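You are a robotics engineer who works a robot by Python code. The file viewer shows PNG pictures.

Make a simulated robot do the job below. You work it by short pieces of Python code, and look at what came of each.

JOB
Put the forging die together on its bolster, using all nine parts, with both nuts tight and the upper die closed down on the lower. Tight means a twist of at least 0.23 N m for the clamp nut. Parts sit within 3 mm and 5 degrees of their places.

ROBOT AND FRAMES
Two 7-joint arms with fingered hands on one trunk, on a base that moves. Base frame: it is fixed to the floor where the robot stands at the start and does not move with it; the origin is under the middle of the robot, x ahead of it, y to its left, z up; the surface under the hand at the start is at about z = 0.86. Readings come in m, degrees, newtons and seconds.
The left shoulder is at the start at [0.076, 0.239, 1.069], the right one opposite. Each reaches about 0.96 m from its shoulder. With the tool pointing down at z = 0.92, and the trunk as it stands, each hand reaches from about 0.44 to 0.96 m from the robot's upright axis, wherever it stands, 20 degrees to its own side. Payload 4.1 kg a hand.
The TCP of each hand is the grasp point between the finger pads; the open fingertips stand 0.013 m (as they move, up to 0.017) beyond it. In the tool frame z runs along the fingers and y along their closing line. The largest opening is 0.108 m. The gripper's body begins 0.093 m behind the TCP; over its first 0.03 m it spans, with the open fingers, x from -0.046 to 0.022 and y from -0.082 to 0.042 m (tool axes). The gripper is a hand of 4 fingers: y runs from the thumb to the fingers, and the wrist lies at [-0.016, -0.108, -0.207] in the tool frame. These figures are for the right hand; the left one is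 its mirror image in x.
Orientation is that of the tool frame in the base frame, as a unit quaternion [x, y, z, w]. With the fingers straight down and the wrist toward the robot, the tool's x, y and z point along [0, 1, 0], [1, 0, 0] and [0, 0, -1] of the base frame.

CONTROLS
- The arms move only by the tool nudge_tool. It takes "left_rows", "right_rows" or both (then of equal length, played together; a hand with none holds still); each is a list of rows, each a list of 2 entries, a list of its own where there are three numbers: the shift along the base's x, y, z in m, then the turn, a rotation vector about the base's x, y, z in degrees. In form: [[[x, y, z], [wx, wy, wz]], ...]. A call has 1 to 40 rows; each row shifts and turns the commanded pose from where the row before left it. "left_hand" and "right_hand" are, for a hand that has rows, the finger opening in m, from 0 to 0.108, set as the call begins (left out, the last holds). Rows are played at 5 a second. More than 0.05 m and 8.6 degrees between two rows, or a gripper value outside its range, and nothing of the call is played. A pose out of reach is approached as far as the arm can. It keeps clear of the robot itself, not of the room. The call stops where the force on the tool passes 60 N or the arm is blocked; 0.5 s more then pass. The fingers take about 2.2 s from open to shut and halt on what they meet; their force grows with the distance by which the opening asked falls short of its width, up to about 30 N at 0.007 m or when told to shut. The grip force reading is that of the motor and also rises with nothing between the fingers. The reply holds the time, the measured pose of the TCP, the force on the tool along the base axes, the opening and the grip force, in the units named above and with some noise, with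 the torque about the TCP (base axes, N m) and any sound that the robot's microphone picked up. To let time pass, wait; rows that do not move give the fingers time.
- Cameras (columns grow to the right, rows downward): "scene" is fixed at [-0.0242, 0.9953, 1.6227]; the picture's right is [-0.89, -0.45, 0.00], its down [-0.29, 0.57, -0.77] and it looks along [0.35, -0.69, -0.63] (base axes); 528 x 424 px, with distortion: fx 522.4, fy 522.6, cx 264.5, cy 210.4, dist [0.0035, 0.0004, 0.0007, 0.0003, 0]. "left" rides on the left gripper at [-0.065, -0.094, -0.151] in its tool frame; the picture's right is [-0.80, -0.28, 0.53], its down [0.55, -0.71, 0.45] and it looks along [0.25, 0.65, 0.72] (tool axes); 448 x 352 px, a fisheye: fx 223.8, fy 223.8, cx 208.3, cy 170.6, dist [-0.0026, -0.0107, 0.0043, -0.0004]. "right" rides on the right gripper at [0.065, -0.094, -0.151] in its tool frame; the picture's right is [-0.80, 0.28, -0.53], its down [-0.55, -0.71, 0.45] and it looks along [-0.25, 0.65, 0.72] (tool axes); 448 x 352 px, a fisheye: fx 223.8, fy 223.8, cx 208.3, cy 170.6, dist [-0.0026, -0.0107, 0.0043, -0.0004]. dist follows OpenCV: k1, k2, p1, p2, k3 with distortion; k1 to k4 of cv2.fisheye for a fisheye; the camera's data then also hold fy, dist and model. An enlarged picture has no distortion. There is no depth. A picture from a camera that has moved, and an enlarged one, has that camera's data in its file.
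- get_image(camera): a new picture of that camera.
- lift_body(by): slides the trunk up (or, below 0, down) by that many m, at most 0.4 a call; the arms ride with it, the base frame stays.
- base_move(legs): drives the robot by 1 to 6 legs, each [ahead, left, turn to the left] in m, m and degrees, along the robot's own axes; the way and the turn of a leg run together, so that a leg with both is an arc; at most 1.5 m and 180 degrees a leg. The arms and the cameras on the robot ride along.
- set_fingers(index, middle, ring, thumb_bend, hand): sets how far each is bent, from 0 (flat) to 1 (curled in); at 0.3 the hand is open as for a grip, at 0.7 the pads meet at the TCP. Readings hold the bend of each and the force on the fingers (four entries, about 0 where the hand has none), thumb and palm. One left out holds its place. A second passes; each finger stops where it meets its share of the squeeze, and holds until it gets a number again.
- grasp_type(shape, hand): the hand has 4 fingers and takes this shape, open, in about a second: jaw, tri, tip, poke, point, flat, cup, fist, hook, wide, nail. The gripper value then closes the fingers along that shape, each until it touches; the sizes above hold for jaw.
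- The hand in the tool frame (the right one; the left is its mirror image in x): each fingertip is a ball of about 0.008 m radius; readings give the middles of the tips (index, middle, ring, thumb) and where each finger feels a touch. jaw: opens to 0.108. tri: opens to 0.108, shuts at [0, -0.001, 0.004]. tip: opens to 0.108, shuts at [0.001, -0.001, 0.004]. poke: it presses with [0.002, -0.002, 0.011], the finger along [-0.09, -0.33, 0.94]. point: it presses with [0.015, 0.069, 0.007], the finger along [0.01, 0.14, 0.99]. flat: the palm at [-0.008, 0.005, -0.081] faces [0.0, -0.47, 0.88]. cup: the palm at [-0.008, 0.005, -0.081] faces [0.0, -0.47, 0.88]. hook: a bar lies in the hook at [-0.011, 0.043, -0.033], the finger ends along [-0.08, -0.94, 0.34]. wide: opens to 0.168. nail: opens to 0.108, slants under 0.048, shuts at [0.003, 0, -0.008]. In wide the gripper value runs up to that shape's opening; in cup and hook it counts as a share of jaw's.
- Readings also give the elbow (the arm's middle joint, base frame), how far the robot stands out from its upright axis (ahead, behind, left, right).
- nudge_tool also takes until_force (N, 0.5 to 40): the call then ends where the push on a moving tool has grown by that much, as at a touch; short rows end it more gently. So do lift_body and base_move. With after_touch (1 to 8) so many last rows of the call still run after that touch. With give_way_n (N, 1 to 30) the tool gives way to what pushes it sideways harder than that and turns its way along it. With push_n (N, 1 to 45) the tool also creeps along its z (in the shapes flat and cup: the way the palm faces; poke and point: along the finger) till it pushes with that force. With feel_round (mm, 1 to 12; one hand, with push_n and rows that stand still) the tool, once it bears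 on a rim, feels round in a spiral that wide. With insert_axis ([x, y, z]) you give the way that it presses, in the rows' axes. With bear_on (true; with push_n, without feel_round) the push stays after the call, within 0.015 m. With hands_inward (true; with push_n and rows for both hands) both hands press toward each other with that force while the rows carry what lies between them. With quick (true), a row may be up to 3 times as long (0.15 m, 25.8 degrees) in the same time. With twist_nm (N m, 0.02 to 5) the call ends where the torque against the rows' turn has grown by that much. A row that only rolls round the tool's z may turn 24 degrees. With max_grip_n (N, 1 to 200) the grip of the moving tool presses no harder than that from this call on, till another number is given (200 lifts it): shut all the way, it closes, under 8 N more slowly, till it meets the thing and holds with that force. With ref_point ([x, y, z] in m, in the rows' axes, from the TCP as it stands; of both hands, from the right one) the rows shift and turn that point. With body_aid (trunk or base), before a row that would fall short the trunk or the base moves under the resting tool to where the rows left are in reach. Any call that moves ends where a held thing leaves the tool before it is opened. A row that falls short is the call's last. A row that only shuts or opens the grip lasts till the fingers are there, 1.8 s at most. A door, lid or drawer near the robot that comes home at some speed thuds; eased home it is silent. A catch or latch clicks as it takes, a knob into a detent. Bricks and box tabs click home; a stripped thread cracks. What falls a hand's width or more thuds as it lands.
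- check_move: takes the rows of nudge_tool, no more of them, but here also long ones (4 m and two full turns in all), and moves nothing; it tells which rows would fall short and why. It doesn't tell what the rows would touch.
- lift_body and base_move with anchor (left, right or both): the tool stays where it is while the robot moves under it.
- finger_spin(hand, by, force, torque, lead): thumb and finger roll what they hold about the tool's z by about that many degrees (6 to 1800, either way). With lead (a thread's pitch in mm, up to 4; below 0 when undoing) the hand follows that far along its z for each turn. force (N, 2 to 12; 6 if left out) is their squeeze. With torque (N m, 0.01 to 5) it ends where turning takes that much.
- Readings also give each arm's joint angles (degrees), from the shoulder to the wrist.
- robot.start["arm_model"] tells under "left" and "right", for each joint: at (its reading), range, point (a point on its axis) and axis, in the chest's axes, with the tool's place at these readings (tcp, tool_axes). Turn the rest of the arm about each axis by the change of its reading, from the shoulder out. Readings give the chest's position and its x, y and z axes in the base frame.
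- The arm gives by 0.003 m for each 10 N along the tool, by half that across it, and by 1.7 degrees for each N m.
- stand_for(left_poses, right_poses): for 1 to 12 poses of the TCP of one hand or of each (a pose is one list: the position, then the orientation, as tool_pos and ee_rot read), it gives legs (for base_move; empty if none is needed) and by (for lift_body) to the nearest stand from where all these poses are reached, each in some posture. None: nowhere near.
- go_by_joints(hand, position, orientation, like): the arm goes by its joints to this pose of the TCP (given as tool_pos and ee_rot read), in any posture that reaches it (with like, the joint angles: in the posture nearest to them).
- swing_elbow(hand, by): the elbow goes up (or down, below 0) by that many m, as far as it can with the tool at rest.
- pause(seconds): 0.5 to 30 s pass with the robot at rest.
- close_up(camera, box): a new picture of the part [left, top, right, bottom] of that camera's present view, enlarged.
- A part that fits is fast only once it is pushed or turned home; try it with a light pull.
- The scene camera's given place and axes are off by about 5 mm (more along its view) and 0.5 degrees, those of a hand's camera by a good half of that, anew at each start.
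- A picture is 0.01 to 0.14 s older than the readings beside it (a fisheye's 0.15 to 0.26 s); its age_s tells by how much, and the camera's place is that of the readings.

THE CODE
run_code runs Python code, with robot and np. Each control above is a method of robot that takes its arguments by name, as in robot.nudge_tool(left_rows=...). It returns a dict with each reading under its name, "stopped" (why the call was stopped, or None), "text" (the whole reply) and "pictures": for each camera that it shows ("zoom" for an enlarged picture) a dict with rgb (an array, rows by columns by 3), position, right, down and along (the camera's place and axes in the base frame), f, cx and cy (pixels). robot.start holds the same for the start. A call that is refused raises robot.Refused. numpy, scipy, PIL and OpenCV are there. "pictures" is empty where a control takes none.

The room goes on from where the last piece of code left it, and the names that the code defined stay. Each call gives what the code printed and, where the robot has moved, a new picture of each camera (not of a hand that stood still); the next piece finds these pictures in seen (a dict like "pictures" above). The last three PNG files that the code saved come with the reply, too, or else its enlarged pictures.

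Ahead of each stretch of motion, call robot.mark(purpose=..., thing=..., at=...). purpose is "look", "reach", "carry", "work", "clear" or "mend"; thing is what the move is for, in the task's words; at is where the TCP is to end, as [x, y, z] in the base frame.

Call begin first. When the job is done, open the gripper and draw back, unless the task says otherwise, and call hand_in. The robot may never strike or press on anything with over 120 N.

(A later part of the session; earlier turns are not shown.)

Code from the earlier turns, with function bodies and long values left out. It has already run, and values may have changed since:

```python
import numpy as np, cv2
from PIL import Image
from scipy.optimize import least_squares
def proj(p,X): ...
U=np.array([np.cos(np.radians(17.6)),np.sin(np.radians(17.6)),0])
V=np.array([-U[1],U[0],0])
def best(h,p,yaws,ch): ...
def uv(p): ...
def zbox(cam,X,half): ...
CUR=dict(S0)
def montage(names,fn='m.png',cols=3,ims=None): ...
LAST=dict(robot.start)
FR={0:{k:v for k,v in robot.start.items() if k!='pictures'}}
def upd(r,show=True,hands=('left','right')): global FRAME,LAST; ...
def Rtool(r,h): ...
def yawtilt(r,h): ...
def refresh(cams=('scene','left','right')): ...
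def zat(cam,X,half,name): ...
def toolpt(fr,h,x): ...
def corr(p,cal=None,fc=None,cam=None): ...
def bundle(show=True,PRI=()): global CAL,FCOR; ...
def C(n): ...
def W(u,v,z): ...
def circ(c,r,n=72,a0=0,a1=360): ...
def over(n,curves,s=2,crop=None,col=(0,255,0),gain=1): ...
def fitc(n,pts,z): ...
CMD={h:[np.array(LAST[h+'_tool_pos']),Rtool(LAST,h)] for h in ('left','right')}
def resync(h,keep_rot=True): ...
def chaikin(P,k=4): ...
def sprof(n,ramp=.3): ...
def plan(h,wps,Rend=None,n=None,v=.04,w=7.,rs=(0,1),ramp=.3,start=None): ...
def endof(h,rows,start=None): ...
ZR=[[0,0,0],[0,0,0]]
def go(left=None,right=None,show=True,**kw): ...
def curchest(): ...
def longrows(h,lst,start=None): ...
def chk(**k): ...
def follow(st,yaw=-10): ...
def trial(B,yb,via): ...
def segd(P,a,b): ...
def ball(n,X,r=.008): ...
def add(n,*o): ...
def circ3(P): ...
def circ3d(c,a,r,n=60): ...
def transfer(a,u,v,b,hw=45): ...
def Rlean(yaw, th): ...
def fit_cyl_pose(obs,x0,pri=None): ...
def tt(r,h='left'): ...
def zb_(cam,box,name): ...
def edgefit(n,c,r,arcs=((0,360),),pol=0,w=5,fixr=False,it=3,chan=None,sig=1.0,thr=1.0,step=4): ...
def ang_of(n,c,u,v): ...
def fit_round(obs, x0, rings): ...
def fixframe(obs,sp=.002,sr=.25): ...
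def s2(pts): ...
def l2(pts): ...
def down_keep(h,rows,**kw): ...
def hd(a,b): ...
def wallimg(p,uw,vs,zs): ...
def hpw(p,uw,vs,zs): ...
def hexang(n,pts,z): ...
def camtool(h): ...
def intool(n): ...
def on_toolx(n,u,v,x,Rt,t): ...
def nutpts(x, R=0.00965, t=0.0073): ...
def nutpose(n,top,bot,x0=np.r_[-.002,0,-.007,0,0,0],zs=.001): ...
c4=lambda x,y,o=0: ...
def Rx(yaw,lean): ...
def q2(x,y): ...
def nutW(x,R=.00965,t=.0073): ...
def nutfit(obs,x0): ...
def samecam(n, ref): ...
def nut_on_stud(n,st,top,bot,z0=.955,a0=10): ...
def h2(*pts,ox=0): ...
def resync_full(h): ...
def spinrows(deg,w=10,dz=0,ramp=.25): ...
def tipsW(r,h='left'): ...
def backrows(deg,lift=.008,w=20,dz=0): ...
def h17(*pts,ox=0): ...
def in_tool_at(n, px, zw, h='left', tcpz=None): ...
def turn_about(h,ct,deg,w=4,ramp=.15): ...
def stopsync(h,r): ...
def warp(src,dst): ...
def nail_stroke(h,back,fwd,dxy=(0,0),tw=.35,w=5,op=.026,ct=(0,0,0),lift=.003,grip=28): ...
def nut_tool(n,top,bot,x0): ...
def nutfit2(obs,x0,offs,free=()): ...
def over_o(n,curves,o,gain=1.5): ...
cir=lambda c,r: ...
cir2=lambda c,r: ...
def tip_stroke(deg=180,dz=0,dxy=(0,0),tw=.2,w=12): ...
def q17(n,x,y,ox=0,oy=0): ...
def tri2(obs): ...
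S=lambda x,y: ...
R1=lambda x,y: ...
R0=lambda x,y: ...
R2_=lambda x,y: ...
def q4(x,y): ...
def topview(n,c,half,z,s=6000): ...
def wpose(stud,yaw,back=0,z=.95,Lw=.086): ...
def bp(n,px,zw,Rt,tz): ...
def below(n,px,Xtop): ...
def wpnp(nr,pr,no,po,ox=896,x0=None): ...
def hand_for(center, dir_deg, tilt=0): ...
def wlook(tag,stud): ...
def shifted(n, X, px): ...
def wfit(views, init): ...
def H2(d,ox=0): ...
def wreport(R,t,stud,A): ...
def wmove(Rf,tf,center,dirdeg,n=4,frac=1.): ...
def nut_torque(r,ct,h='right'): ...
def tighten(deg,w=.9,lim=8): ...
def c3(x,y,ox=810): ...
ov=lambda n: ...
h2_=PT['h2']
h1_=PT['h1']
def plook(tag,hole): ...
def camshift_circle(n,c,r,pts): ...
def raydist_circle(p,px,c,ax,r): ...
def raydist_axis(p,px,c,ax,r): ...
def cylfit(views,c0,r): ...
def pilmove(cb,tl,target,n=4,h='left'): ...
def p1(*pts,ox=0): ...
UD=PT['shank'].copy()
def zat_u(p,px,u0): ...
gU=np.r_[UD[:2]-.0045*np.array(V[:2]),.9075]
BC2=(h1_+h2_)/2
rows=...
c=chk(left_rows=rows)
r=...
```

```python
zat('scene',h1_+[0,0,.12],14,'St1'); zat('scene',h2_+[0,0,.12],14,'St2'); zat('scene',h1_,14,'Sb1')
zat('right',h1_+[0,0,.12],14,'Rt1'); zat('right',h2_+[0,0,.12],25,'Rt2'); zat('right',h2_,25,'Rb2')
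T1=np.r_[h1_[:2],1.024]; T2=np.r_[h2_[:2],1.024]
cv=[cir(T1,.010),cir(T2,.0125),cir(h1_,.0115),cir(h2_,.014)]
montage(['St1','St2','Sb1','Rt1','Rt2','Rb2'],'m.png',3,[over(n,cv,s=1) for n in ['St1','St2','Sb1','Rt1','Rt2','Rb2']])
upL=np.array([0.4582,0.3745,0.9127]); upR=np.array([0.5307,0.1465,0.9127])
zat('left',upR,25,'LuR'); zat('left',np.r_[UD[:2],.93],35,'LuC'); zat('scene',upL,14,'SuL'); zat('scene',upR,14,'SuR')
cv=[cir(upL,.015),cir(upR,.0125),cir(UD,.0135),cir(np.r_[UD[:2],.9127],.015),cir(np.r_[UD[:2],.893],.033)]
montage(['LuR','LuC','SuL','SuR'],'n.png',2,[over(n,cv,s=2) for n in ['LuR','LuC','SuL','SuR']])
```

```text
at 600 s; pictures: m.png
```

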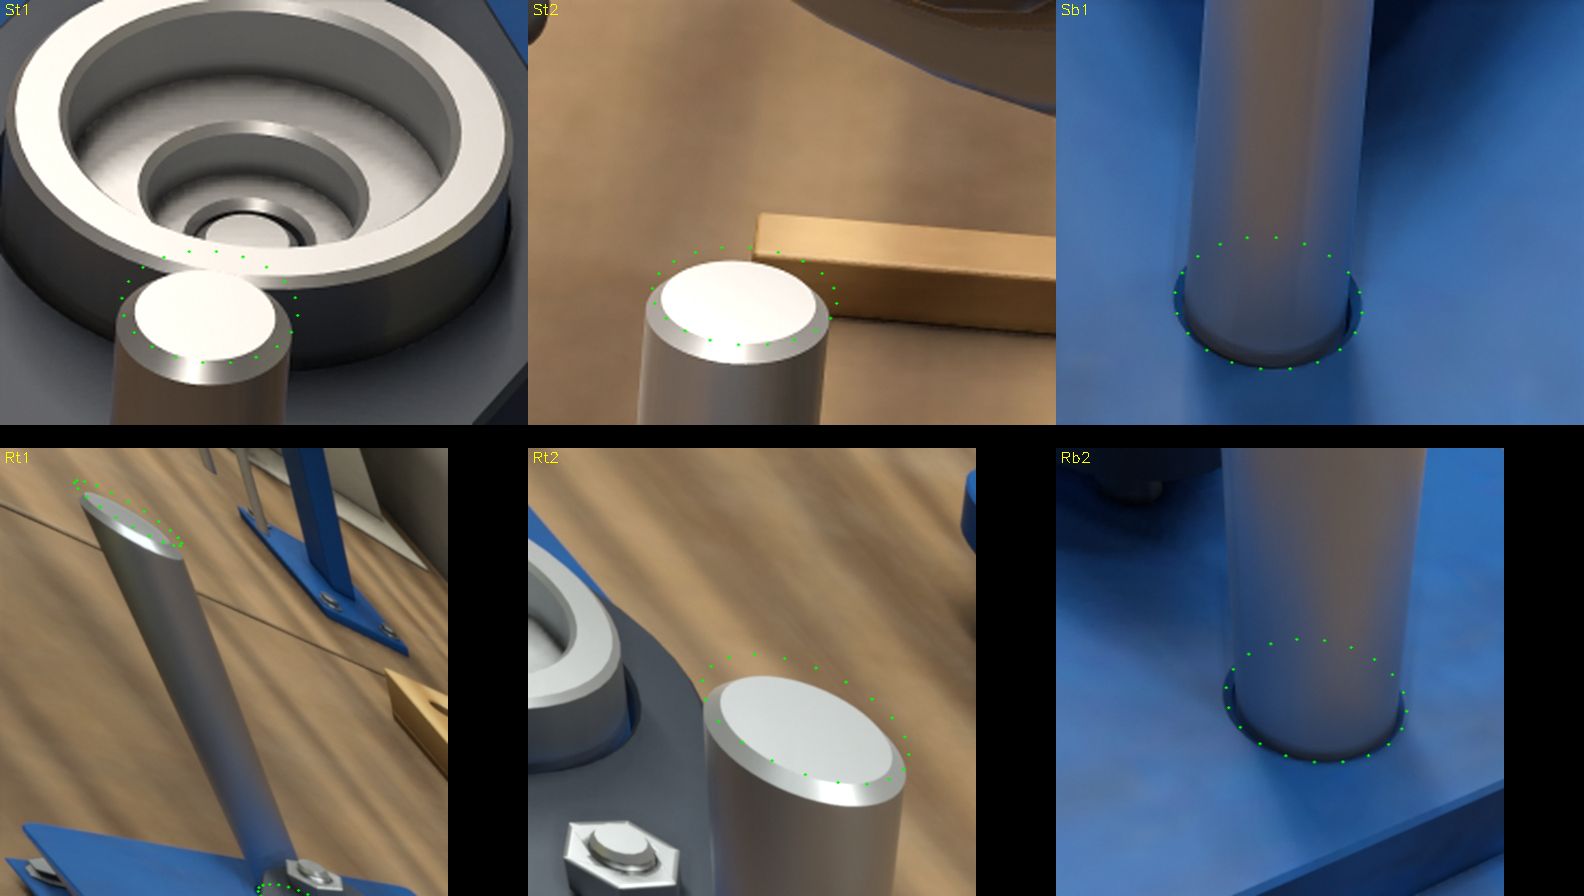

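```python
def circfit(views,c0,r):
    def f(x):
        res=[]
        for p,pts in views:
            q=proj(p,cir2(x,r)); res+=[np.linalg.norm(q-e,axis=1).min() for e in np.array(pts,float)]
        return np.array(res)
    s=least_squares(f,c0,x_scale=.001); print('res',s.fun.round(1)); return s.x
# centres of flat top faces
a=tri2(C('St1'),(205,315),C('Rt1'),(131-0,521-448)) if False else None
montage(['LuR','LuC','SuL','SuR'],'n.png',2,[over(n,cv,s=1.5 if False else 1) for n in ['LuR','LuC','SuL','SuR']])
```

```text
at 600 s; pictures: n.png
```

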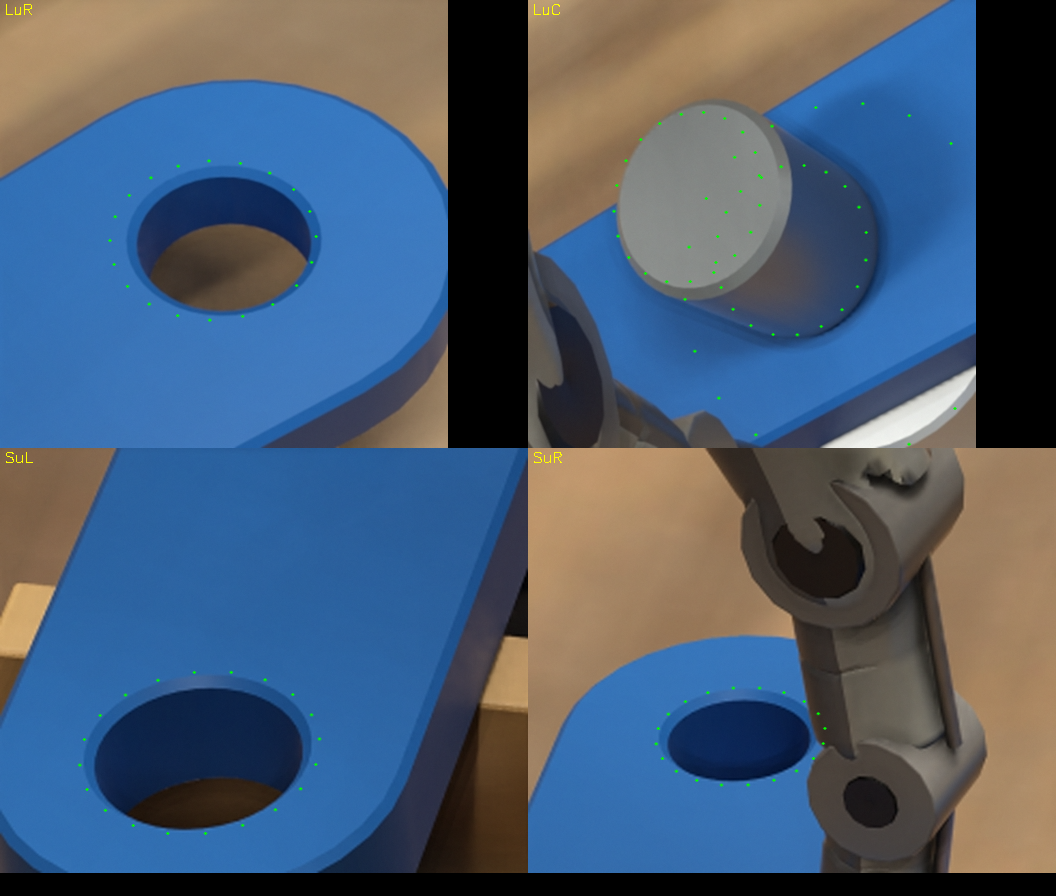

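```python
rows=plan('left',[gU],None,v=.018)
r=go(rows,None,left_hand=0.078); tt(r,'left')
refresh(('scene','left'))
zat('scene',np.r_[UD[:2],.91],35,'SU'); zat('left',np.r_[UD[:2],.912],60,'LU')
montage(['SU','LU'],'m.png',2,[over(n,[cir(np.r_[UD[:2],.9127],.015)],s=1) for n in['SU','LU']])
```

```text
t 601.5 stopped: None frame 185
   ["left joints allow a turn about the tool's z of: [50.0, -110.0]"]
  left [0.4953 0.2544 0.9077] yaw/tilt [17.31 -0.02 -0.41] F [-0.5, 0.6, 0.0] M [-0.01, 0.01, 0.0] open 0.0791 grip 0.1 ff [0.1, 0.0, 0.0, 0.1, 0.1, 0.1]
   cmd [0.4954 0.2565 0.9075] meas-cmd mm [-0.1 -2.1  0.2] rot [-0.41  0.02 -0.29] elbow [0.1754, 0.4345, 1.3077] q [124.4, 28.1, -125.9, 103.8, 73.4, -44.4, 114.3]
   tips [[-0.0091, 0.0473, 0.0037], [0.0091, 0.0474, 0.0042], [0.0285, 0.0467, 0.0003], [0.0043, -0.0471, 0.0033]] touch None meanF None
at 601 s; pictures: scene, left, m.png
```

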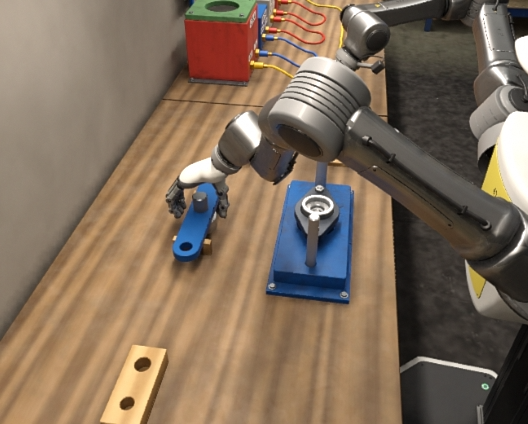

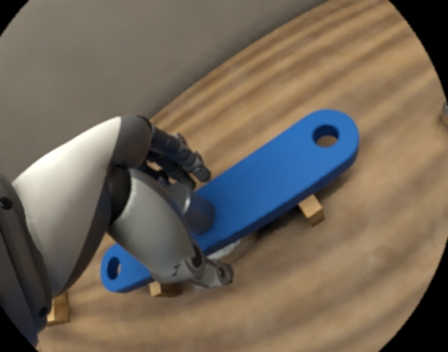

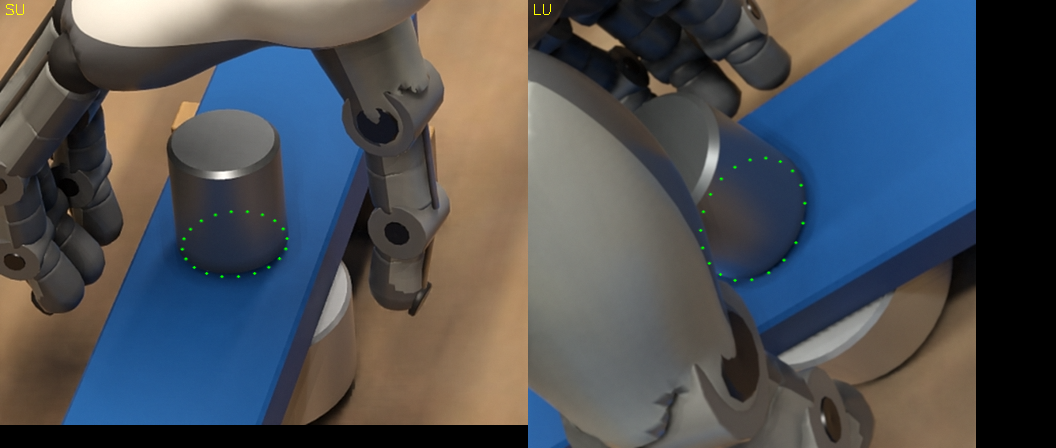

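```python
r=go([ZR]*3,None,left_hand=0.0,max_grip_n=200); tt(r,'left')
print(r['text'])
refresh(('scene','left'))
zat('scene',np.r_[UD[:2],.91],35,'SU'); zb_('left',[90,90,370,310],'LU0')
zb_('left',[296,105,356,165],'LR0'); zb_('left',[90,238,150,298],'LL0')
montage(['SU','LU0','LR0','LL0'],'m.png',2)
```

```text
t 603.8 stopped: None frame 186
   ["left joints allow a turn about the tool's z of: [50.0, -110.0]"]
  left [0.495  0.2548 0.9075] yaw/tilt [17.15  0.07 -0.48] F [-0.1, 0.5, 0.5] M [0.01, 0.07, -0.08] open 0.0455 grip 29.4 ff [15.1, 8.6, 3.6, 0.1, 27.7, 0.1]
   cmd [0.4954 0.2565 0.9075] meas-cmd mm [-0.4 -1.7  0. ] rot [-0.48 -0.07 -0.45] elbow [0.1737, 0.4326, 1.3091] q [124.3, 28.2, -125.9, 103.9, 73.3, -44.3, 114.3]
   tips [[-0.008, 0.033, 0.0042], [0.0103, 0.0341, 0.0036], [0.0272, 0.034, -0.0001], [0.0036, -0.03, 0.0028]] touch [[-0.0075, 0.03, 0.004], [0.0097, 0.0297, 0.0035], [0.0266, 0.0289, -0.0004], [0.0034, -0.0243, 0.0028]] meanF [0.15, 0.25, 0.01]
t: 603.8
left_tool_pos: [0.495, 0.2548, 0.9075]
left_ee_rot: [0.594, 0.805, -0.003, 0.003]
left_wrist_force: [-0.1, 0.5, 0.5]
left_mean force: [0.15, 0.25, 0.01]
left_moment: [0.01, 0.07, -0.08]
left_opening: 0.0455
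left_grasp_force: 29.4
left_shape: jaw
left_bend: [0.51, 0.51, 0.51, 0.55]
left_finger forces: [15.1, 8.6, 3.6, 0.1, 27.7, 0.1]
left_fingertips: [[-0.008, 0.033, 0.0042], [0.0103, 0.0341, 0.0036], [0.0272, 0.034, -0.0001], [0.0036, -0.03, 0.0028]]
left_touch: [[-0.0075, 0.03, 0.004], [0.0097, 0.0297, 0.0035], [0.0266, 0.0289, -0.0004], [0.0034, -0.0243, 0.0028]]
left_joint angles: [124.3, 28.2, -125.9, 103.9, 73.3, -44.3, 114.3]
left_elbow: [0.1737, 0.4326, 1.3091]
right_tool_pos: [0.3612, -0.083, 0.984]
right_ee_rot: [0.44, 0.898, -0.003, -0.005]
right_wrist_force: [-1.0, 0.6, -0.1]
right_mean force: [-0.12, -0.02, 0.05]
right_moment: [0.01, 0.02, -0.01]
right_opening: 0.0456
right_grasp_force: 0.0
right_shape: tri
right_bend: [0.54, 0.54, 0.95, 0.51]
right_finger forces: [0.0, 0.0, 0.0, 0.0, 0.0, 0.0]
right_fingertips: [[0.0092, 0.03, 0.0034], [-0.0099, 0.0301, 0.0035], [-0.0263, -0.0073, -0.0598], [-0.0026, -0.0311, 0.0015]]
right_joint angles: [111.7, 106.1, -106.4, 121.3, -78.2, 48.7, -170.1]
right_elbow: [0.0743, -0.4163, 1.2199]
left joints allow a turn about the tool's z of: [50.0, -110.0]
trunk travel left (down, up): [-0.58, 0.36]
robot x, y, heading: [-0.1824, 0.1311, 13.1]
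stands out: [0.757, 0.289, 0.3, 0.677]
chest position: [-0.1774, 0.1305, 1.0734]
chest axes: [[0.9747, 0.2234, -0.0037], [-0.2234, 0.9747, 0.0018], [0.004, -0.001, 1.0]]
at 604 s; pictures: scene, left, m.png
```

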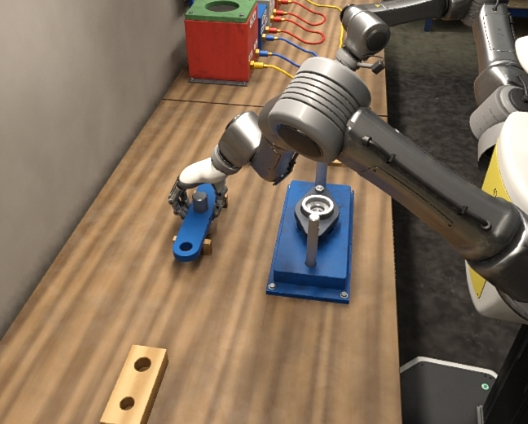

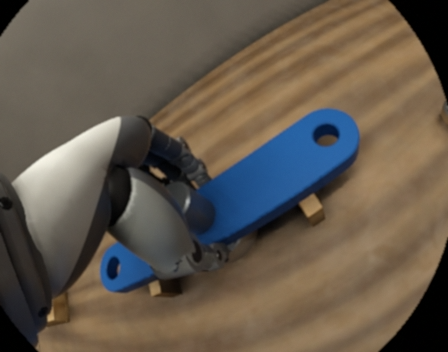

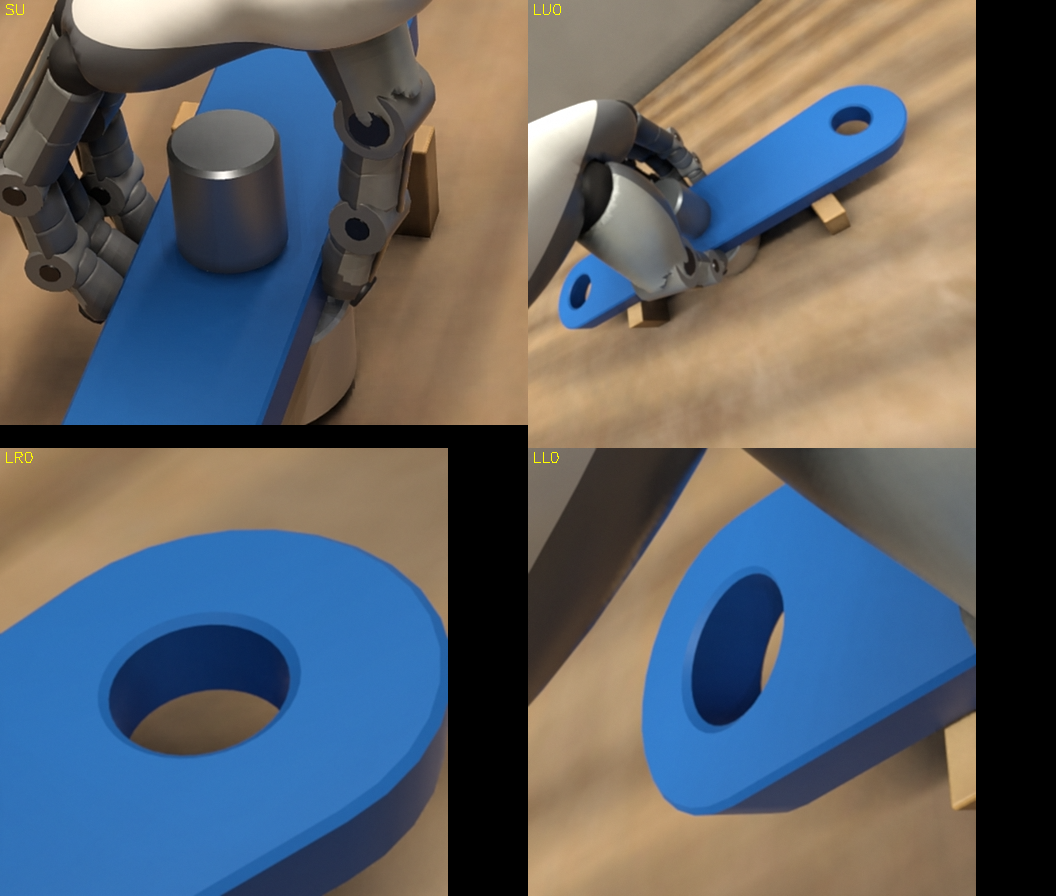

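```python
robot.mark(purpose='carry',thing='upper die',at=[float(BC2[0]),float(BC2[1]),1.0])
rows=[[[0,0,d],[0,0,0]] for d in (.002,.003,.004,.004,.003,.002)]+[ZR]*2
r=go(rows,None); tt(r,'left')
refresh(('scene','left'))
zat('scene',np.r_[UD[:2],.91],35,'SU1'); zb_('left',[90,90,370,310],'LU1')
zb_('left',[296,105,356,165],'LR1'); zb_('left',[90,238,150,298],'LL1')
montage(['SU1','LU1','LR1','LL1'],'m.png',2)
```

```text
t 605.9 stopped: None frame 187
   ["left joints allow a turn about the tool's z of: [40.0, -110.0]"]
  left [0.4945 0.2528 0.9273] yaw/tilt [17.15  0.39 -0.43] F [-6.7, -3.5, 0.6] M [-0.02, -0.02, -0.02] open 0.0277 grip 30.5 ff [9.8, 9.1, 0.0, 0.0, 23.9, 0.0]
   cmd [0.4954 0.2565 0.9255] meas-cmd mm [-0.9 -3.7  1.8] rot [-0.43 -0.39 -0.45] elbow [0.1683, 0.4349, 1.3175] q [125.8, 29.0, -124.9, 103.8, 75.6, -45.0, 112.1]
   tips [[-0.0083, 0.0167, 0.0028], [0.01, 0.0236, 0.0028], [0.0272, 0.0192, -0.0013], [-0.0001, -0.0163, 0.0]] touch [[-0.0052, 0.0139, 0.0025], [0.0086, 0.0199, 0.0028], None, [0.0013, -0.0114, 0.0009]] meanF [-6.32, -3.7, -0.96]
at 606 s; pictures: scene, left, m.png
```

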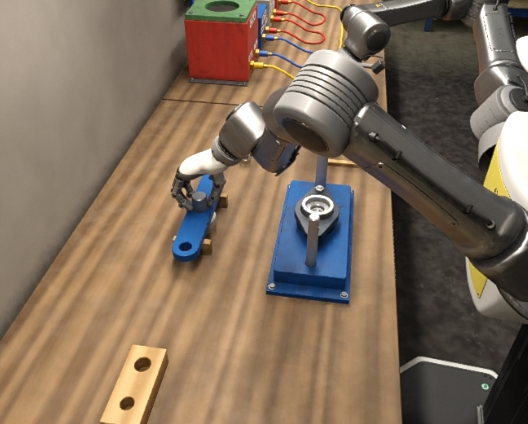

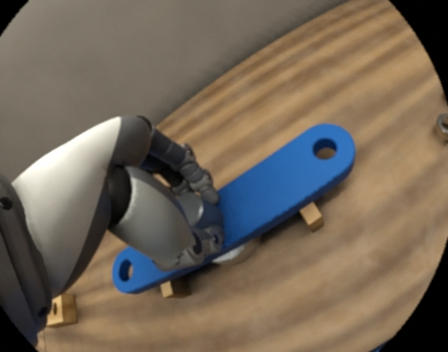

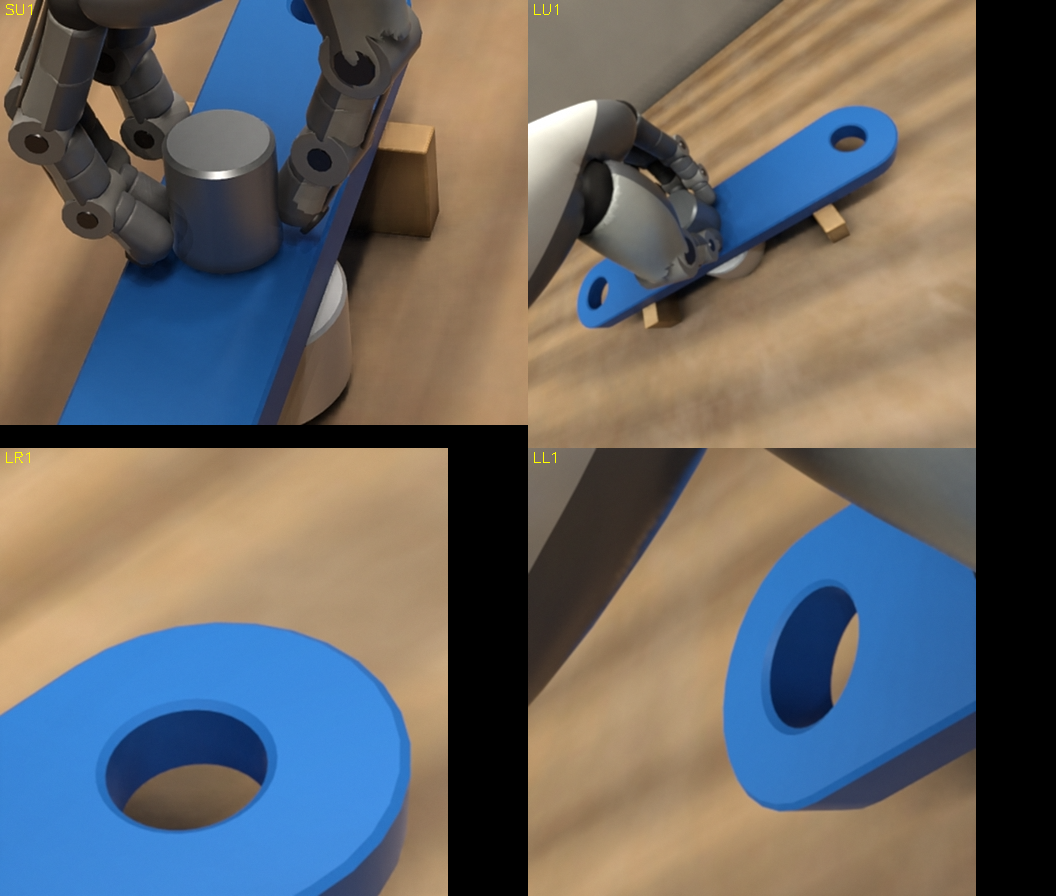

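```python
for k,v in FR.items():
    for h in('left','right'):
        g=v.get(h+'_grasp_force',0)
        if g>3:
            print(k,h[0],v['t'],np.round(v[h+'_tool_pos'],3),'Fz',v[h+'_wrist_force'][2],'mean',v.get(h+'_mean force'),'g',g,'op',v[h+'_opening'],v[h+'_shape'])
print(LAST['text'])
```

```text
p 0.0887 tri
57 r 125.4 [0.254 0.187 0.976] Fz -8.2 mean [-0.1, -0.06, -8.48] g 29.7 op 0.0882 tri
58 r 128.0 [0.256 0.188 0.941] Fz -5.1 mean None g 30.5 op 0.0881 tri
59 r 128.6 [0.256 0.188 0.941] Fz -6.1 mean [-0.23, 0.17, -5.44] g 30.2 op 0.0881 tri
65 l 142.2 [0.661 0.483 0.86 ] Fz 2.2 mean [-0.19, 0.22, 2.35] g 4.9 op 0.014 nail
66 l 143.2 [0.66  0.482 0.875] Fz 0.3 mean [-0.24, -0.1, 0.24] g 4.8 op 0.0122 nail
67 l 144.7 [0.661 0.482 0.865] Fz 1.4 mean None g 5.3 op 0.0125 nail
71 l 151.1 [0.661 0.481 0.859] Fz 4.2 mean [0.98, -0.28, 3.93] g 9.1 op 0.0155 nail
72 l 152.5 [0.661 0.482 0.868] Fz -0.2 mean [-0.08, -0.28, -0.02] g 8.9 op 0.0126 nail
73 l 153.5 [0.661 0.482 0.868] Fz -0.7 mean [0.15, 0.01, -0.01] g 9.0 op 0.0126 nail
74 l 159.7 [0.277 0.127 0.961] Fz 0.6 mean [0.13, 0.01, -0.32] g 9.1 op 0.0096 nail
75 l 162.6 [0.278 0.127 0.956] Fz -0.2 mean None g 5.0 op 0.0081 nail
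76 l 163.1 [0.278 0.127 0.956] Fz -0.6 mean [0.17, 0.29, -0.05] g 4.1 op 0.0085 nail
81 l 262.4 [0.277 0.124 0.965] Fz 0.5 mean [0.35, 1.32, 0.85] g 4.9 op 0.0 tip
84 l 267.7 [0.277 0.121 0.956] Fz 1.0 mean [0.89, 0.5, 0.3] g 7.3 op 0.0127 tip
85 l 273.4 [0.278 0.122 0.955] Fz 3.4 mean None g 7.8 op 0.0125 tip
87 l 281.5 [0.278 0.12  0.956] Fz 0.2 mean [-0.37, 0.52, 0.28] g 10.3 op 0.016 tip
88 l 288.8 [0.278 0.122 0.957] Fz 5.2 mean None g 6.6 op 0.0126 tip
89 l 291.4 [0.277 0.122 0.957] Fz 3.8 mean None g 5.0 op 0.0111 tip
94 l 302.7 [0.278 0.12  0.944] Fz 3.6 mean [1.3, -1.99, 4.77] g 27.7 op 0.0124 nail
95 l 308.4 [0.274 0.121 0.944] Fz 5.2 mean None g 28.1 op 0.0117 nail
97 l 314.2 [0.278 0.12  0.944] Fz 1.5 mean [1.4, 0.52, 2.23] g 11.3 op 0.0149 nail
98 l 318.6 [0.275 0.121 0.942] Fz 3.7 mean None g 28.2 op 0.013 nail
100 l 324.9 [0.279 0.12  0.942] Fz 3.8 mean [2.75, 2.44, 4.95] g 27.9 op 0.0149 nail
101 l 330.2 [0.275 0.119 0.944] Fz 4.3 mean None g 28.1 op 0.0121 nail
102 l 333.6 [0.279 0.119 0.944] Fz 7.3 mean None g 28.5 op 0.0122 nail
106 l 348.9 [0.651 0.536 0.859] Fz 3.7 mean [-0.7, 0.38, 3.74] g 8.0 op 0.0147 nail
107 l 350.1 [0.652 0.536 0.87 ] Fz 0.5 mean None g 8.0 op 0.0139 nail
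108 l 357.8 [0.239 0.246 0.966] Fz 0.7 mean None g 8.2 op 0.0115 nail
109 l 359.3 [0.241 0.247 0.96 ] Fz -0.6 mean None g 8.1 op 0.0114 nail
110 l 361.9 [0.239 0.246 0.954] Fz 0.5 mean None g 7.3 op 0.0113 nail
111 l 362.4 [0.239 0.244 0.954] Fz -1.0 mean [0.42, -1.02, 0.03] g 7.8 op 0.0086 nail
116 l 373.2 [0.237 0.247 0.957] Fz 0.2 mean None g 8.0 op 0.0154 tip
117 l 377.7 [0.235 0.248 0.956] Fz 0.2 mean None g 8.3 op 0.0146 tip
119 l 383.5 [0.238 0.247 0.959] Fz 0.5 mean [0.1, -0.27, -0.19] g 7.4 op 0.0133 tip
120 l 387.8 [0.238 0.248 0.958] Fz -0.1 mean None g 7.9 op 0.0139 tip
122 l 393.6 [0.238 0.248 0.958] Fz 0.2 mean [0.58, -0.4, 0.0] g 8.0 op 0.0124 tip
123 l 397.9 [0.236 0.247 0.957] Fz -0.5 mean None g 8.0 op 0.0102 tip
125 l 403.3 [0.237 0.247 0.958] Fz -0.1 mean [0.39, -0.72, 0.13] g 7.7 op 0.0105 tip
126 l 407.6 [0.238 0.248 0.958] Fz 2.0 mean None g 7.6 op 0.0121 tip
128 l 413.5 [0.237 0.249 0.957] Fz 0.3 mean [0.46, 0.29, 0.25] g 8.1 op 0.0113 tip
129 l 417.7 [0.237 0.246 0.955] Fz 2.0 mean None g 7.7 op 0.0128 tip
131 l 423.4 [0.237 0.246 0.955] Fz -0.2 mean [0.9, -1.16, 0.07] g 7.6 op 0.0136 tip
132 l 427.7 [0.236 0.248 0.957] Fz 4.0 mean None g 4.6 op 0.0116 tip
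134 l 433.8 [0.239 0.247 0.956] Fz 2.0 mean [0.82, 0.03, 0.54] g 7.9 op 0.0129 tip
135 l 438.1 [0.235 0.248 0.956] Fz 4.3 mean None g 5.7 op 0.0129 tip
137 l 444.6 [0.236 0.248 0.956] Fz 0.0 mean [0.59, -0.59, 0.46] g 8.8 op 0.0109 tip
138 l 448.9 [0.237 0.249 0.96 ] Fz 5.4 mean None g 8.0 op 0.01 tip
143 l 461.7 [0.239 0.245 0.942] Fz 4.4 mean [0.58, 0.38, 4.21] g 28.1 op 0.0118 nail
144 l 466.8 [0.235 0.244 0.946] Fz 6.9 mean None g 27.6 op 0.0109 nail
146 l 474.1 [0.237 0.244 0.941] Fz 13.8 mean [0.43, -0.47, 12.19] g 30.1 op 0.0159 nail
147 l 478.4 [0.238 0.242 0.94 ] Fz 13.5 mean None g 29.8 op 0.0152 nail
151 r 492.3 [ 0.558 -0.104  0.876] Fz -0.1 mean [-0.04, -0.14, -0.14] g 25.7 op 0.0136 tri
152 r 493.8 [ 0.557 -0.103  0.89 ] Fz -2.0 mean None g 25.4 op 0.0116 tri
153 r 501.9 [0.385 0.161 0.951] Fz -2.3 mean None g 25.8 op 0.0121 tri
154 r 503.6 [0.383 0.158 0.95 ] Fz -1.0 mean None g 25.7 op 0.0121 tri
155 r 506.9 [0.364 0.147 0.948] Fz -2.2 mean None g 25.6 op 0.0129 tri
156 r 507.4 [0.364 0.147 0.948] Fz -1.0 mean [-0.13, 0.05, -1.71] g 25.9 op 0.0129 tri
157 r 510.3 [0.366 0.142 0.948] Fz -1.1 mean None g 25.9 op 0.0135 tri
158 r 512.0 [0.367 0.141 0.948] Fz -0.5 mean [-0.5, 0.51, -1.45] g 26.2 op 0.0135 tri
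159 r 516.9 [0.368 0.129 0.948] Fz -1.4 mean None g 26.4 op 0.0129 tri
160 r 517.5 [0.368 0.129 0.948] Fz -1.2 mean [-2.05, -0.05, -1.38] g 25.5 op 0.0129 tri
161 r 519.8 [0.369 0.127 0.95 ] Fz -2.1 mean [-0.8, 2.15, -1.52] g 26.3 op 0.013 tri
162 r 522.9 [0.368 0.115 0.947] Fz -1.2 mean [0.49, 3.83, -0.91] g 26.0 op 0.0131 tri
163 r 525.0 [0.388 0.125 0.948] Fz -1.3 mean None g 26.1 op 0.0133 tri
164 r 529.0 [0.347 0.291 0.952] Fz -1.0 mean None g 25.8 op 0.0133 tri
165 r 533.1 [0.323 0.273 0.95 ] Fz -1.6 mean [-0.11, 0.18, -1.15] g 25.9 op 0.0133 tri
166 r 536.2 [0.326 0.26  0.95 ] Fz -0.6 mean [-1.3, 4.28, -1.23] g 26.1 op 0.0133 tri
167 r 538.4 [0.342 0.275 0.948] Fz -0.8 mean None g 25.8 op 0.0134 tri
168 r 546.4 [ 0.558 -0.097  0.888] Fz -0.5 mean None g 26.2 op 0.0134 tri
169 r 548.5 [ 0.559 -0.099  0.878] Fz 0.8 mean None g 25.8 op 0.0135 tri
170 r 549.4 [ 0.559 -0.099  0.878] Fz -0.1 mean None g 26.7 op 0.0135 tri
172 l 556.0 [0.378 0.626 0.993] Fz -0.3 mean [0.29, 0.08, 0.21] g 18.8 op 0.0182 tri
173 l 557.9 [0.378 0.626 1.014] Fz -6.3 mean [0.17, 0.05, -5.83] g 26.3 op 0.0144 tri
174 l 565.2 [0.292 0.07  1.044] Fz -5.0 mean None g 26.2 op 0.0141 tri
175 l 566.7 [0.292 0.069 1.036] Fz -5.8 mean None g 26.4 op 0.0141 tri
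176 l 570.1 [0.292 0.069 1.001] Fz -3.9 mean None g 26.4 op 0.0151 tri
178 l 580.1 [0.358 0.693 0.998] Fz -0.3 mean [0.09, -0.02, 0.08] g 14.1 op 0.0131 tri
179 l 581.8 [0.358 0.692 1.017] Fz -4.1 mean None g 20.4 op 0.0128 tri
180 l 587.7 [0.221 0.297 1.047] Fz -3.7 mean None g 20.2 op 0.0124 tri
181 l 589.2 [0.219 0.302 1.036] Fz -2.7 mean None g 19.7 op 0.0118 tri
182 l 592.7 [0.219 0.3   1.003] Fz -2.4 mean None g 19.5 op 0.0129 tri
186 l 603.8 [0.495 0.255 0.908] Fz 0.5 mean [0.15, 0.25, 0.01] g 29.4 op 0.0455 jaw
187 l 605.9 [0.494 0.253 0.927] Fz 0.6 mean [-6.32, -3.7, -0.96] g 30.5 op 0.0277 jaw
t: 605.9
left_tool_pos: [0.4945, 0.2528, 0.9273]
left_ee_rot: [0.594, 0.805, -0.001, 0.005]
left_wrist_force: [-6.7, -3.5, 0.6]
left_mean force: [-6.32, -3.7, -0.96]
left_moment: [-0.02, -0.02, -0.02]
left_opening: 0.0277
left_grasp_force: 30.5
left_shape: jaw
left_bend: [0.65, 0.58, 0.62, 0.61]
left_finger forces: [9.8, 9.1, 0.0, 0.0, 23.9, 0.0]
left_fingertips: [[-0.0083, 0.0167, 0.0028], [0.01, 0.0236, 0.0028], [0.0272, 0.0192, -0.0013], [-0.0001, -0.0163, 0.0]]
left_touch: [[-0.0052, 0.0139, 0.0025], [0.0086, 0.0199, 0.0028], -, [0.0013, -0.0114, 0.0009]]
left_joint angles: [125.8, 29.0, -124.9, 103.8, 75.6, -45.0, 112.1]
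left_elbow: [0.1683, 0.4349, 1.3175]
right_tool_pos: [0.361, -0.0835, 0.9827]
right_ee_rot: [0.44, 0.898, -0.003, -0.005]
right_wrist_force: [0.0, -0.4, 0.0]
right_mean force: [-0.18, -0.24, -0.21]
right_moment: [0.01, 0.01, -0.04]
right_opening: 0.0456
right_grasp_force: 0.0
right_shape: tri
right_bend: [0.54, 0.54, 0.95, 0.51]
right_finger forces: [0.0, 0.0, 0.1, 0.1, 0.0, 0.0]
right_fingertips: [[0.0092, 0.03, 0.0034], [-0.0099, 0.0301, 0.0035], [-0.0263, -0.0073, -0.0598], [-0.0026, -0.0311, 0.0015]]
right_joint angles: [111.6, 106.0, -106.4, 121.2, -78.2, 48.7, -170.0]
right_elbow: [0.0743, -0.4163, 1.2199]
left joints allow a turn about the tool's z of: [40.0, -110.0]
trunk travel left (down, up): [-0.58, 0.36]
robot x, y, heading: [-0.1824, 0.1311, 13.1]
stands out: [0.75, 0.289, 0.301, 0.678]
chest position: [-0.1781, 0.1304, 1.0727]
chest axes: [[0.9747, 0.2233, -0.0027], [-0.2233, 0.9747, 0.0023], [0.0031, -0.0016, 1.0]]
at 606 s; pictures: none, as the robot has not moved
```

```python
for k,v in FR.items():
    if k>57: break
    for h in('left','right'):
        g=v.get(h+'_grasp_force',0)
        if g>3:
            print(k,h[0],v['t'],np.round(v[h+'_tool_pos'],3),'Fz',v[h+'_wrist_force'][2],'mean',v.get(h+'_mean force'),'g',g,'op',v[h+'_opening'],v[h+'_shape'],v[h+'_finger forces'])
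for k in (172,173,174,175,178,179,180): print(k,FR[k]['left_finger forces'],FR[k]['left_fingertips'])
```

```text
6 l 17.0 [0.651 0.418 0.914] Fz -0.3 mean [0.17, 0.04, 0.16] g 10.3 op 0.0071 jaw [5.0, 2.3, 0.0, 0.0, 7.1, 0.1]
7 l 20.3 [0.365 0.261 1.038] Fz -0.6 mean None g 4.5 op 0.0 jaw [0.0, 0.0, 0.0, 0.1, 0.0, 0.1]
13 l 31.7 [0.377 0.389 0.875] Fz -0.4 mean [-0.12, 0.04, 0.14] g 7.8 op 0.0084 tip [7.3, 0.1, 0.0, 0.0, 7.6, 0.1]
14 l 32.2 [0.377 0.389 0.875] Fz 0.0 mean [0.2, -0.23, -0.01] g 8.0 op 0.009 tip [7.2, 0.0, 0.0, 0.0, 7.1, 0.0]
16 l 34.8 [0.378 0.39  0.899] Fz -0.2 mean [0.1, 0.06, 0.76] g 7.8 op 0.0001 tip [0.1, 0.0, 0.0, 0.0, 0.0, 0.0]
18 l 39.4 [0.376 0.374 0.879] Fz 0.2 mean [0.22, 0.07, -0.26] g 19.8 op 0.0228 tip [20.1, 0.0, 0.1, 0.1, 20.3, 0.1]
19 l 39.9 [0.377 0.374 0.879] Fz -0.3 mean [0.01, 0.27, -0.41] g 19.8 op 0.0216 tip [19.3, 0.0, 0.1, 0.0, 19.6, 0.1]
20 l 41.2 [0.378 0.375 0.886] Fz -0.9 mean None g 19.6 op 0.0213 tip [20.1, 0.1, 0.0, 0.1, 20.2, 0.1]
21 l 42.2 [0.378 0.375 0.886] Fz -1.6 mean [0.36, 0.06, -1.58] g 19.7 op 0.02 tip [19.8, 0.1, 0.0, 0.0, 19.9, 0.0]
22 l 46.7 [0.332 0.501 0.889] Fz -1.0 mean [0.28, -0.03, -1.69] g 19.8 op 0.0196 tip [21.1, 0.0, 0.1, 0.0, 21.1, 0.1]
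23 l 48.4 [0.333 0.501 0.88 ] Fz -1.4 mean None g 19.8 op 0.0202 tip [21.0, 0.0, 0.0, 0.0, 20.9, 0.0]
29 l 58.5 [0.332 0.501 0.879] Fz 0.6 mean [0.1, -0.06, 0.11] g 15.2 op 0.0228 jaw [8.2, 3.9, 0.0, 0.1, 11.4, 0.1]
30 l 59.0 [0.332 0.501 0.88 ] Fz -0.7 mean [0.3, 0.51, 0.56] g 17.3 op 0.021 jaw [9.5, 5.4, 0.0, 0.0, 14.2, 0.0]
31 l 60.5 [0.332 0.5   0.891] Fz -1.6 mean [-0.01, -0.16, -1.28] g 19.7 op 0.0193 jaw [12.6, 6.5, 0.0, 0.0, 17.5, 0.0]
32 l 61.5 [0.332 0.5   0.891] Fz -2.1 mean [-0.08, -0.14, -1.71] g 20.4 op 0.0197 jaw [13.1, 6.4, 0.1, 0.0, 17.6, 0.0]
33 l 66.6 [0.256 0.184 0.932] Fz -1.1 mean [0.04, 0.14, -1.58] g 19.9 op 0.0193 jaw [13.6, 8.0, 0.0, 0.1, 17.3, 0.0]
34 l 68.9 [0.258 0.187 0.906] Fz -1.3 mean None g 19.7 op 0.02 jaw [16.2, 8.6, 0.1, 0.1, 17.4, 0.0]
35 l 69.4 [0.258 0.187 0.906] Fz -1.1 mean [0.71, -0.24, -0.91] g 19.4 op 0.02 jaw [16.0, 8.5, 0.0, 0.0, 17.5, 0.0]
40 r 79.3 [ 0.742 -0.043  0.884] Fz 0.0 mean [-0.96, -0.05, 0.05] g 30.0 op 0.0633 tri [14.5, 13.6, 0.2, 0.0, 30.2, 0.0]
41 r 79.8 [ 0.742 -0.043  0.884] Fz 1.0 mean [-2.15, -0.09, 0.2] g 30.0 op 0.0628 tri [14.2, 13.8, 0.0, 0.1, 29.9, 0.1]
42 r 82.2 [ 0.739 -0.041  0.896] Fz -8.5 mean [0.18, -0.05, -8.37] g 30.3 op 0.0616 tri [15.2, 14.3, 0.0, 0.1, 29.0, 0.0]
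43 r 83.2 [ 0.739 -0.041  0.896] Fz -8.3 mean [-0.03, -0.02, -8.42] g 30.0 op 0.0616 tri [15.2, 14.3, 0.0, 0.0, 28.9, 0.0]
44 r 89.1 [0.258 0.188 0.967] Fz -8.7 mean [-0.29, 0.08, -8.47] g 29.6 op 0.0602 tri [15.1, 14.6, 0.1, 0.0, 28.0, 0.1]
45 r 92.2 [0.256 0.188 0.916] Fz -7.2 mean None g 30.2 op 0.0595 tri [15.0, 15.5, 0.0, 0.0, 28.3, 0.0]
46 r 92.8 [0.256 0.188 0.916] Fz -6.2 mean [-0.57, 0.11, -6.7] g 30.3 op 0.0598 tri [14.9, 15.7, 0.0, 0.0, 28.7, 0.0]
49 r 101.2 [ 0.429 -0.074  0.89 ] Fz -3.1 mean [0.59, -0.11, -0.37] g 30.2 op 0.0498 tri [15.0, 14.2, 0.1, 0.0, 29.2, 0.0]
50 r 106.1 [0.255 0.187 0.975] Fz -7.5 mean [-0.12, 0.0, -8.98] g 29.6 op 0.0487 tri [15.9, 15.7, 0.1, 0.1, 29.2, 0.1]
51 r 108.5 [0.258 0.186 0.946] Fz -7.1 mean None g 30.0 op 0.0484 tri [16.1, 15.9, 0.1, 0.0, 29.7, 0.1]
52 r 109.0 [0.258 0.186 0.946] Fz -7.7 mean [-0.38, 0.56, -7.13] g 29.9 op 0.0484 tri [16.1, 15.7, 0.0, 0.0, 29.7, 0.1]
56 r 120.3 [ 0.311 -0.15   0.885] Fz -0.5 mean [-0.44, -0.3, 0.11] g 29.4 op 0.0887 tri [13.9, 14.3, 0.0, 0.0, 30.7, 0.0]
57 r 125.4 [0.254 0.187 0.976] Fz -8.2 mean [-0.1, -0.06, -8.48] g 29.7 op 0.0882 tri [14.6, 14.9, 0.0, 0.0, 29.2, 0.0]
172 [7.3, 8.5, 0.1, 0.1, 15.8, 0.0] [[-0.0094, 0.0138, 0.0043], [0.0099, 0.0149, 0.0032], [0.0267, -0.0076, -0.0652], [-0.0005, -0.0174, 0.0037]]
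173 [12.9, 18.6, 0.0, 0.0, 23.8, 0.0] [[-0.01, 0.013, 0.0035], [0.0081, 0.0153, 0.0046], [0.0264, -0.0051, -0.0708], [0.0006, -0.0168, 0.0029]]
174 [13.6, 18.7, 0.1, 0.0, 23.5, 0.0] [[-0.0096, 0.0121, 0.0044], [0.0086, 0.015, 0.0037], [0.0264, -0.0051, -0.0708], [-0.001, -0.0179, 0.0032]]
175 [11.3, 15.7, 0.0, 0.0, 22.8, 0.0] [[-0.0087, 0.0123, 0.0038], [0.0093, 0.0153, 0.0038], [0.0264, -0.0051, -0.0708], [-0.001, -0.0179, 0.0032]]
178 [5.2, 6.8, 0.1, 0.1, 11.0, 0.0] [[-0.0088, 0.0098, 0.0053], [0.0091, 0.0117, 0.0039], [0.0266, -0.0068, -0.0654], [0.0001, -0.0158, 0.0029]]
179 [8.7, 8.8, 0.0, 0.0, 17.0, 0.1] [[-0.009, 0.0112, 0.0041], [0.0108, 0.0115, 0.0041], [0.0269, -0.0036, -0.0709], [-0.0003, -0.0153, 0.0022]]
180 [7.6, 14.2, 0.0, 0.0, 17.0, 0.0] [[-0.0105, 0.0101, 0.0043], [0.0079, 0.0115, 0.0035], [0.0269, -0.0036, -0.0709], [-0.0003, -0.0153, 0.0022]]
at 606 s; pictures: none, as the robot has not moved
```

```python
gS=CMD['left'][0]+0.0073*np.r_[V[:2],0]+0.0021*np.r_[U[:2],0]; gS[2]=0.9275
robot.mark(purpose='mend',thing='upper die',at=[float(x) for x in gS])
r=upd(robot.grasp_type(shape='tri',hand='left'),hands=('left',))
rows=plan('left',[gS],None,n=2)+[ZR]*2
r=go(rows,None,left_hand=0.0,max_grip_n=200); tt(r,'left')
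refresh(('scene','left'))
zat('scene',np.r_[UD[:2],.91],35,'SU2'); zb_('left',[90,90,370,310],'LU2')
zb_('left',[296,120,356,180],'LR2'); zb_('left',[100,240,160,300],'LL2')
montage(['SU2','LU2','LR2','LL2'],'m.png',2)
```

```text
t 606.8 stopped: None frame 188
  left [0.4955 0.2566 0.9253] yaw/tilt [17.25  0.23 -0.46] F [-0.5, -0.5, 0.5] M [0.01, -0.01, -0.01] open 0.1053 grip 0.0 ff [0.1, 0.0, 0.0, 0.0, 0.0, 0.0]
t 608.1 stopped: None frame 189
   ["left joints allow a turn about the tool's z of: [40.0, -110.0]"]
  left [0.4947 0.2618 0.9256] yaw/tilt [17.25  0.21 -0.3 ] F [0.5, 0.2, 0.6] M [-0.01, -0.02, 0.0] open 0.0671 grip 0.1 ff [0.1, 0.1, 0.1, 0.1, 0.0, 0.1]
   cmd [0.4952 0.2641 0.9275] meas-cmd mm [-0.5 -2.3 -1.9] rot [-0.3  -0.21 -0.35] elbow [0.1671, 0.4415, 1.32] q [125.6, 29.9, -125.2, 104.1, 75.6, -44.8, 111.5]
   tips [[-0.0097, 0.0437, 0.0036], [0.0101, 0.0433, 0.0044], [0.0275, -0.0069, -0.0596], [0.0041, -0.0405, 0.0025]] touch None meanF [0.1, 0.18, -0.16]
at 608 s; pictures: scene, left, m.png
```

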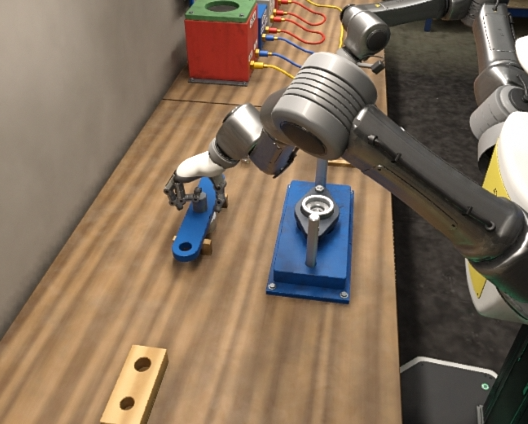

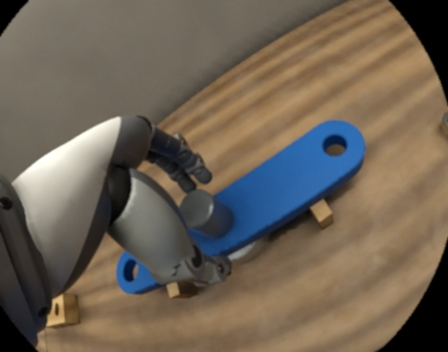

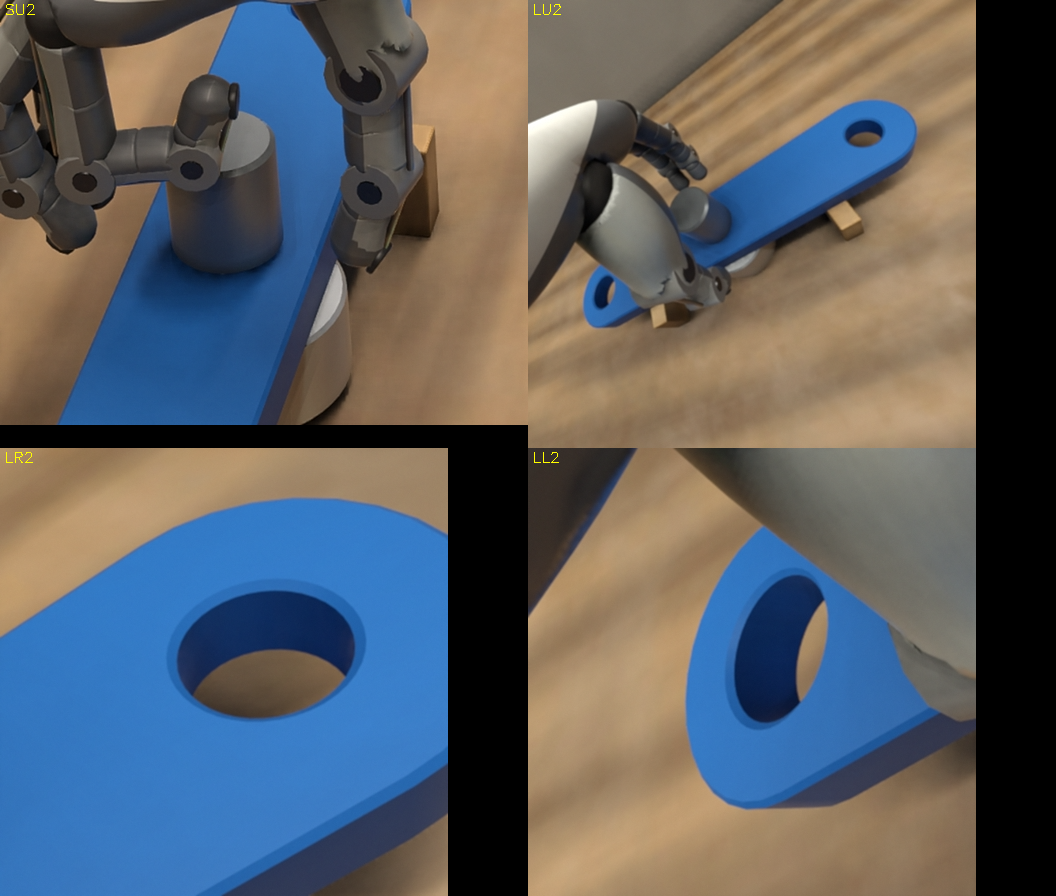

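```python
r=go([ZR]*2,None,left_hand=0.0); tt(r,'left')
zb_('left',[296,120,356,180],'LRa'); zat('scene',np.r_[UD[:2],.91],35,'SUa')
if r['left_grasp_force']>25:
    robot.mark(purpose='carry',thing='upper die',at=[float(BC2[0]),float(BC2[1]),1.03])
    r=go([[[0,0,.002],[0,0,0]]]*3+[ZR]*2,None); tt(r,'left')
    zb_('left',[296,120,356,180],'LRb'); zat('scene',np.r_[UD[:2],.91],35,'SUb')
    montage(['SUa','SUb','LRa','LRb'],'m.png',2)
```

```text
t 610.5 stopped: None frame 190
   ["left joints allow a turn about the tool's z of: [40.0, -110.0]"]
  left [0.4944 0.2621 0.9253] yaw/tilt [17.25  0.23 -0.46] F [-1.3, 0.0, -0.9] M [0.0, -0.02, 0.0] open 0.024 grip 23.7 ff [11.4, 7.8, 0.1, 0.1, 19.7, 0.1]
   cmd [0.4952 0.2641 0.9275] meas-cmd mm [-0.8 -2.  -2.2] rot [-0.46 -0.23 -0.35] elbow [0.1671, 0.4415, 1.32] q [125.6, 29.9, -125.3, 104.2, 75.5, -44.8, 111.6]
   tips [[-0.0097, 0.0197, 0.0037], [0.0101, 0.0183, 0.0027], [0.0271, -0.0064, -0.0636], [0.001, -0.0205, 0.0027]] touch [[-0.0074, 0.0162, 0.0049], [0.0069, 0.015, 0.0042], None, [-0.0001, -0.0151, 0.0029]] meanF [0.0, 0.92, 0.18]
at 610 s; pictures: scene, left, 1157_zoom.png, 1158_zoom.png
```

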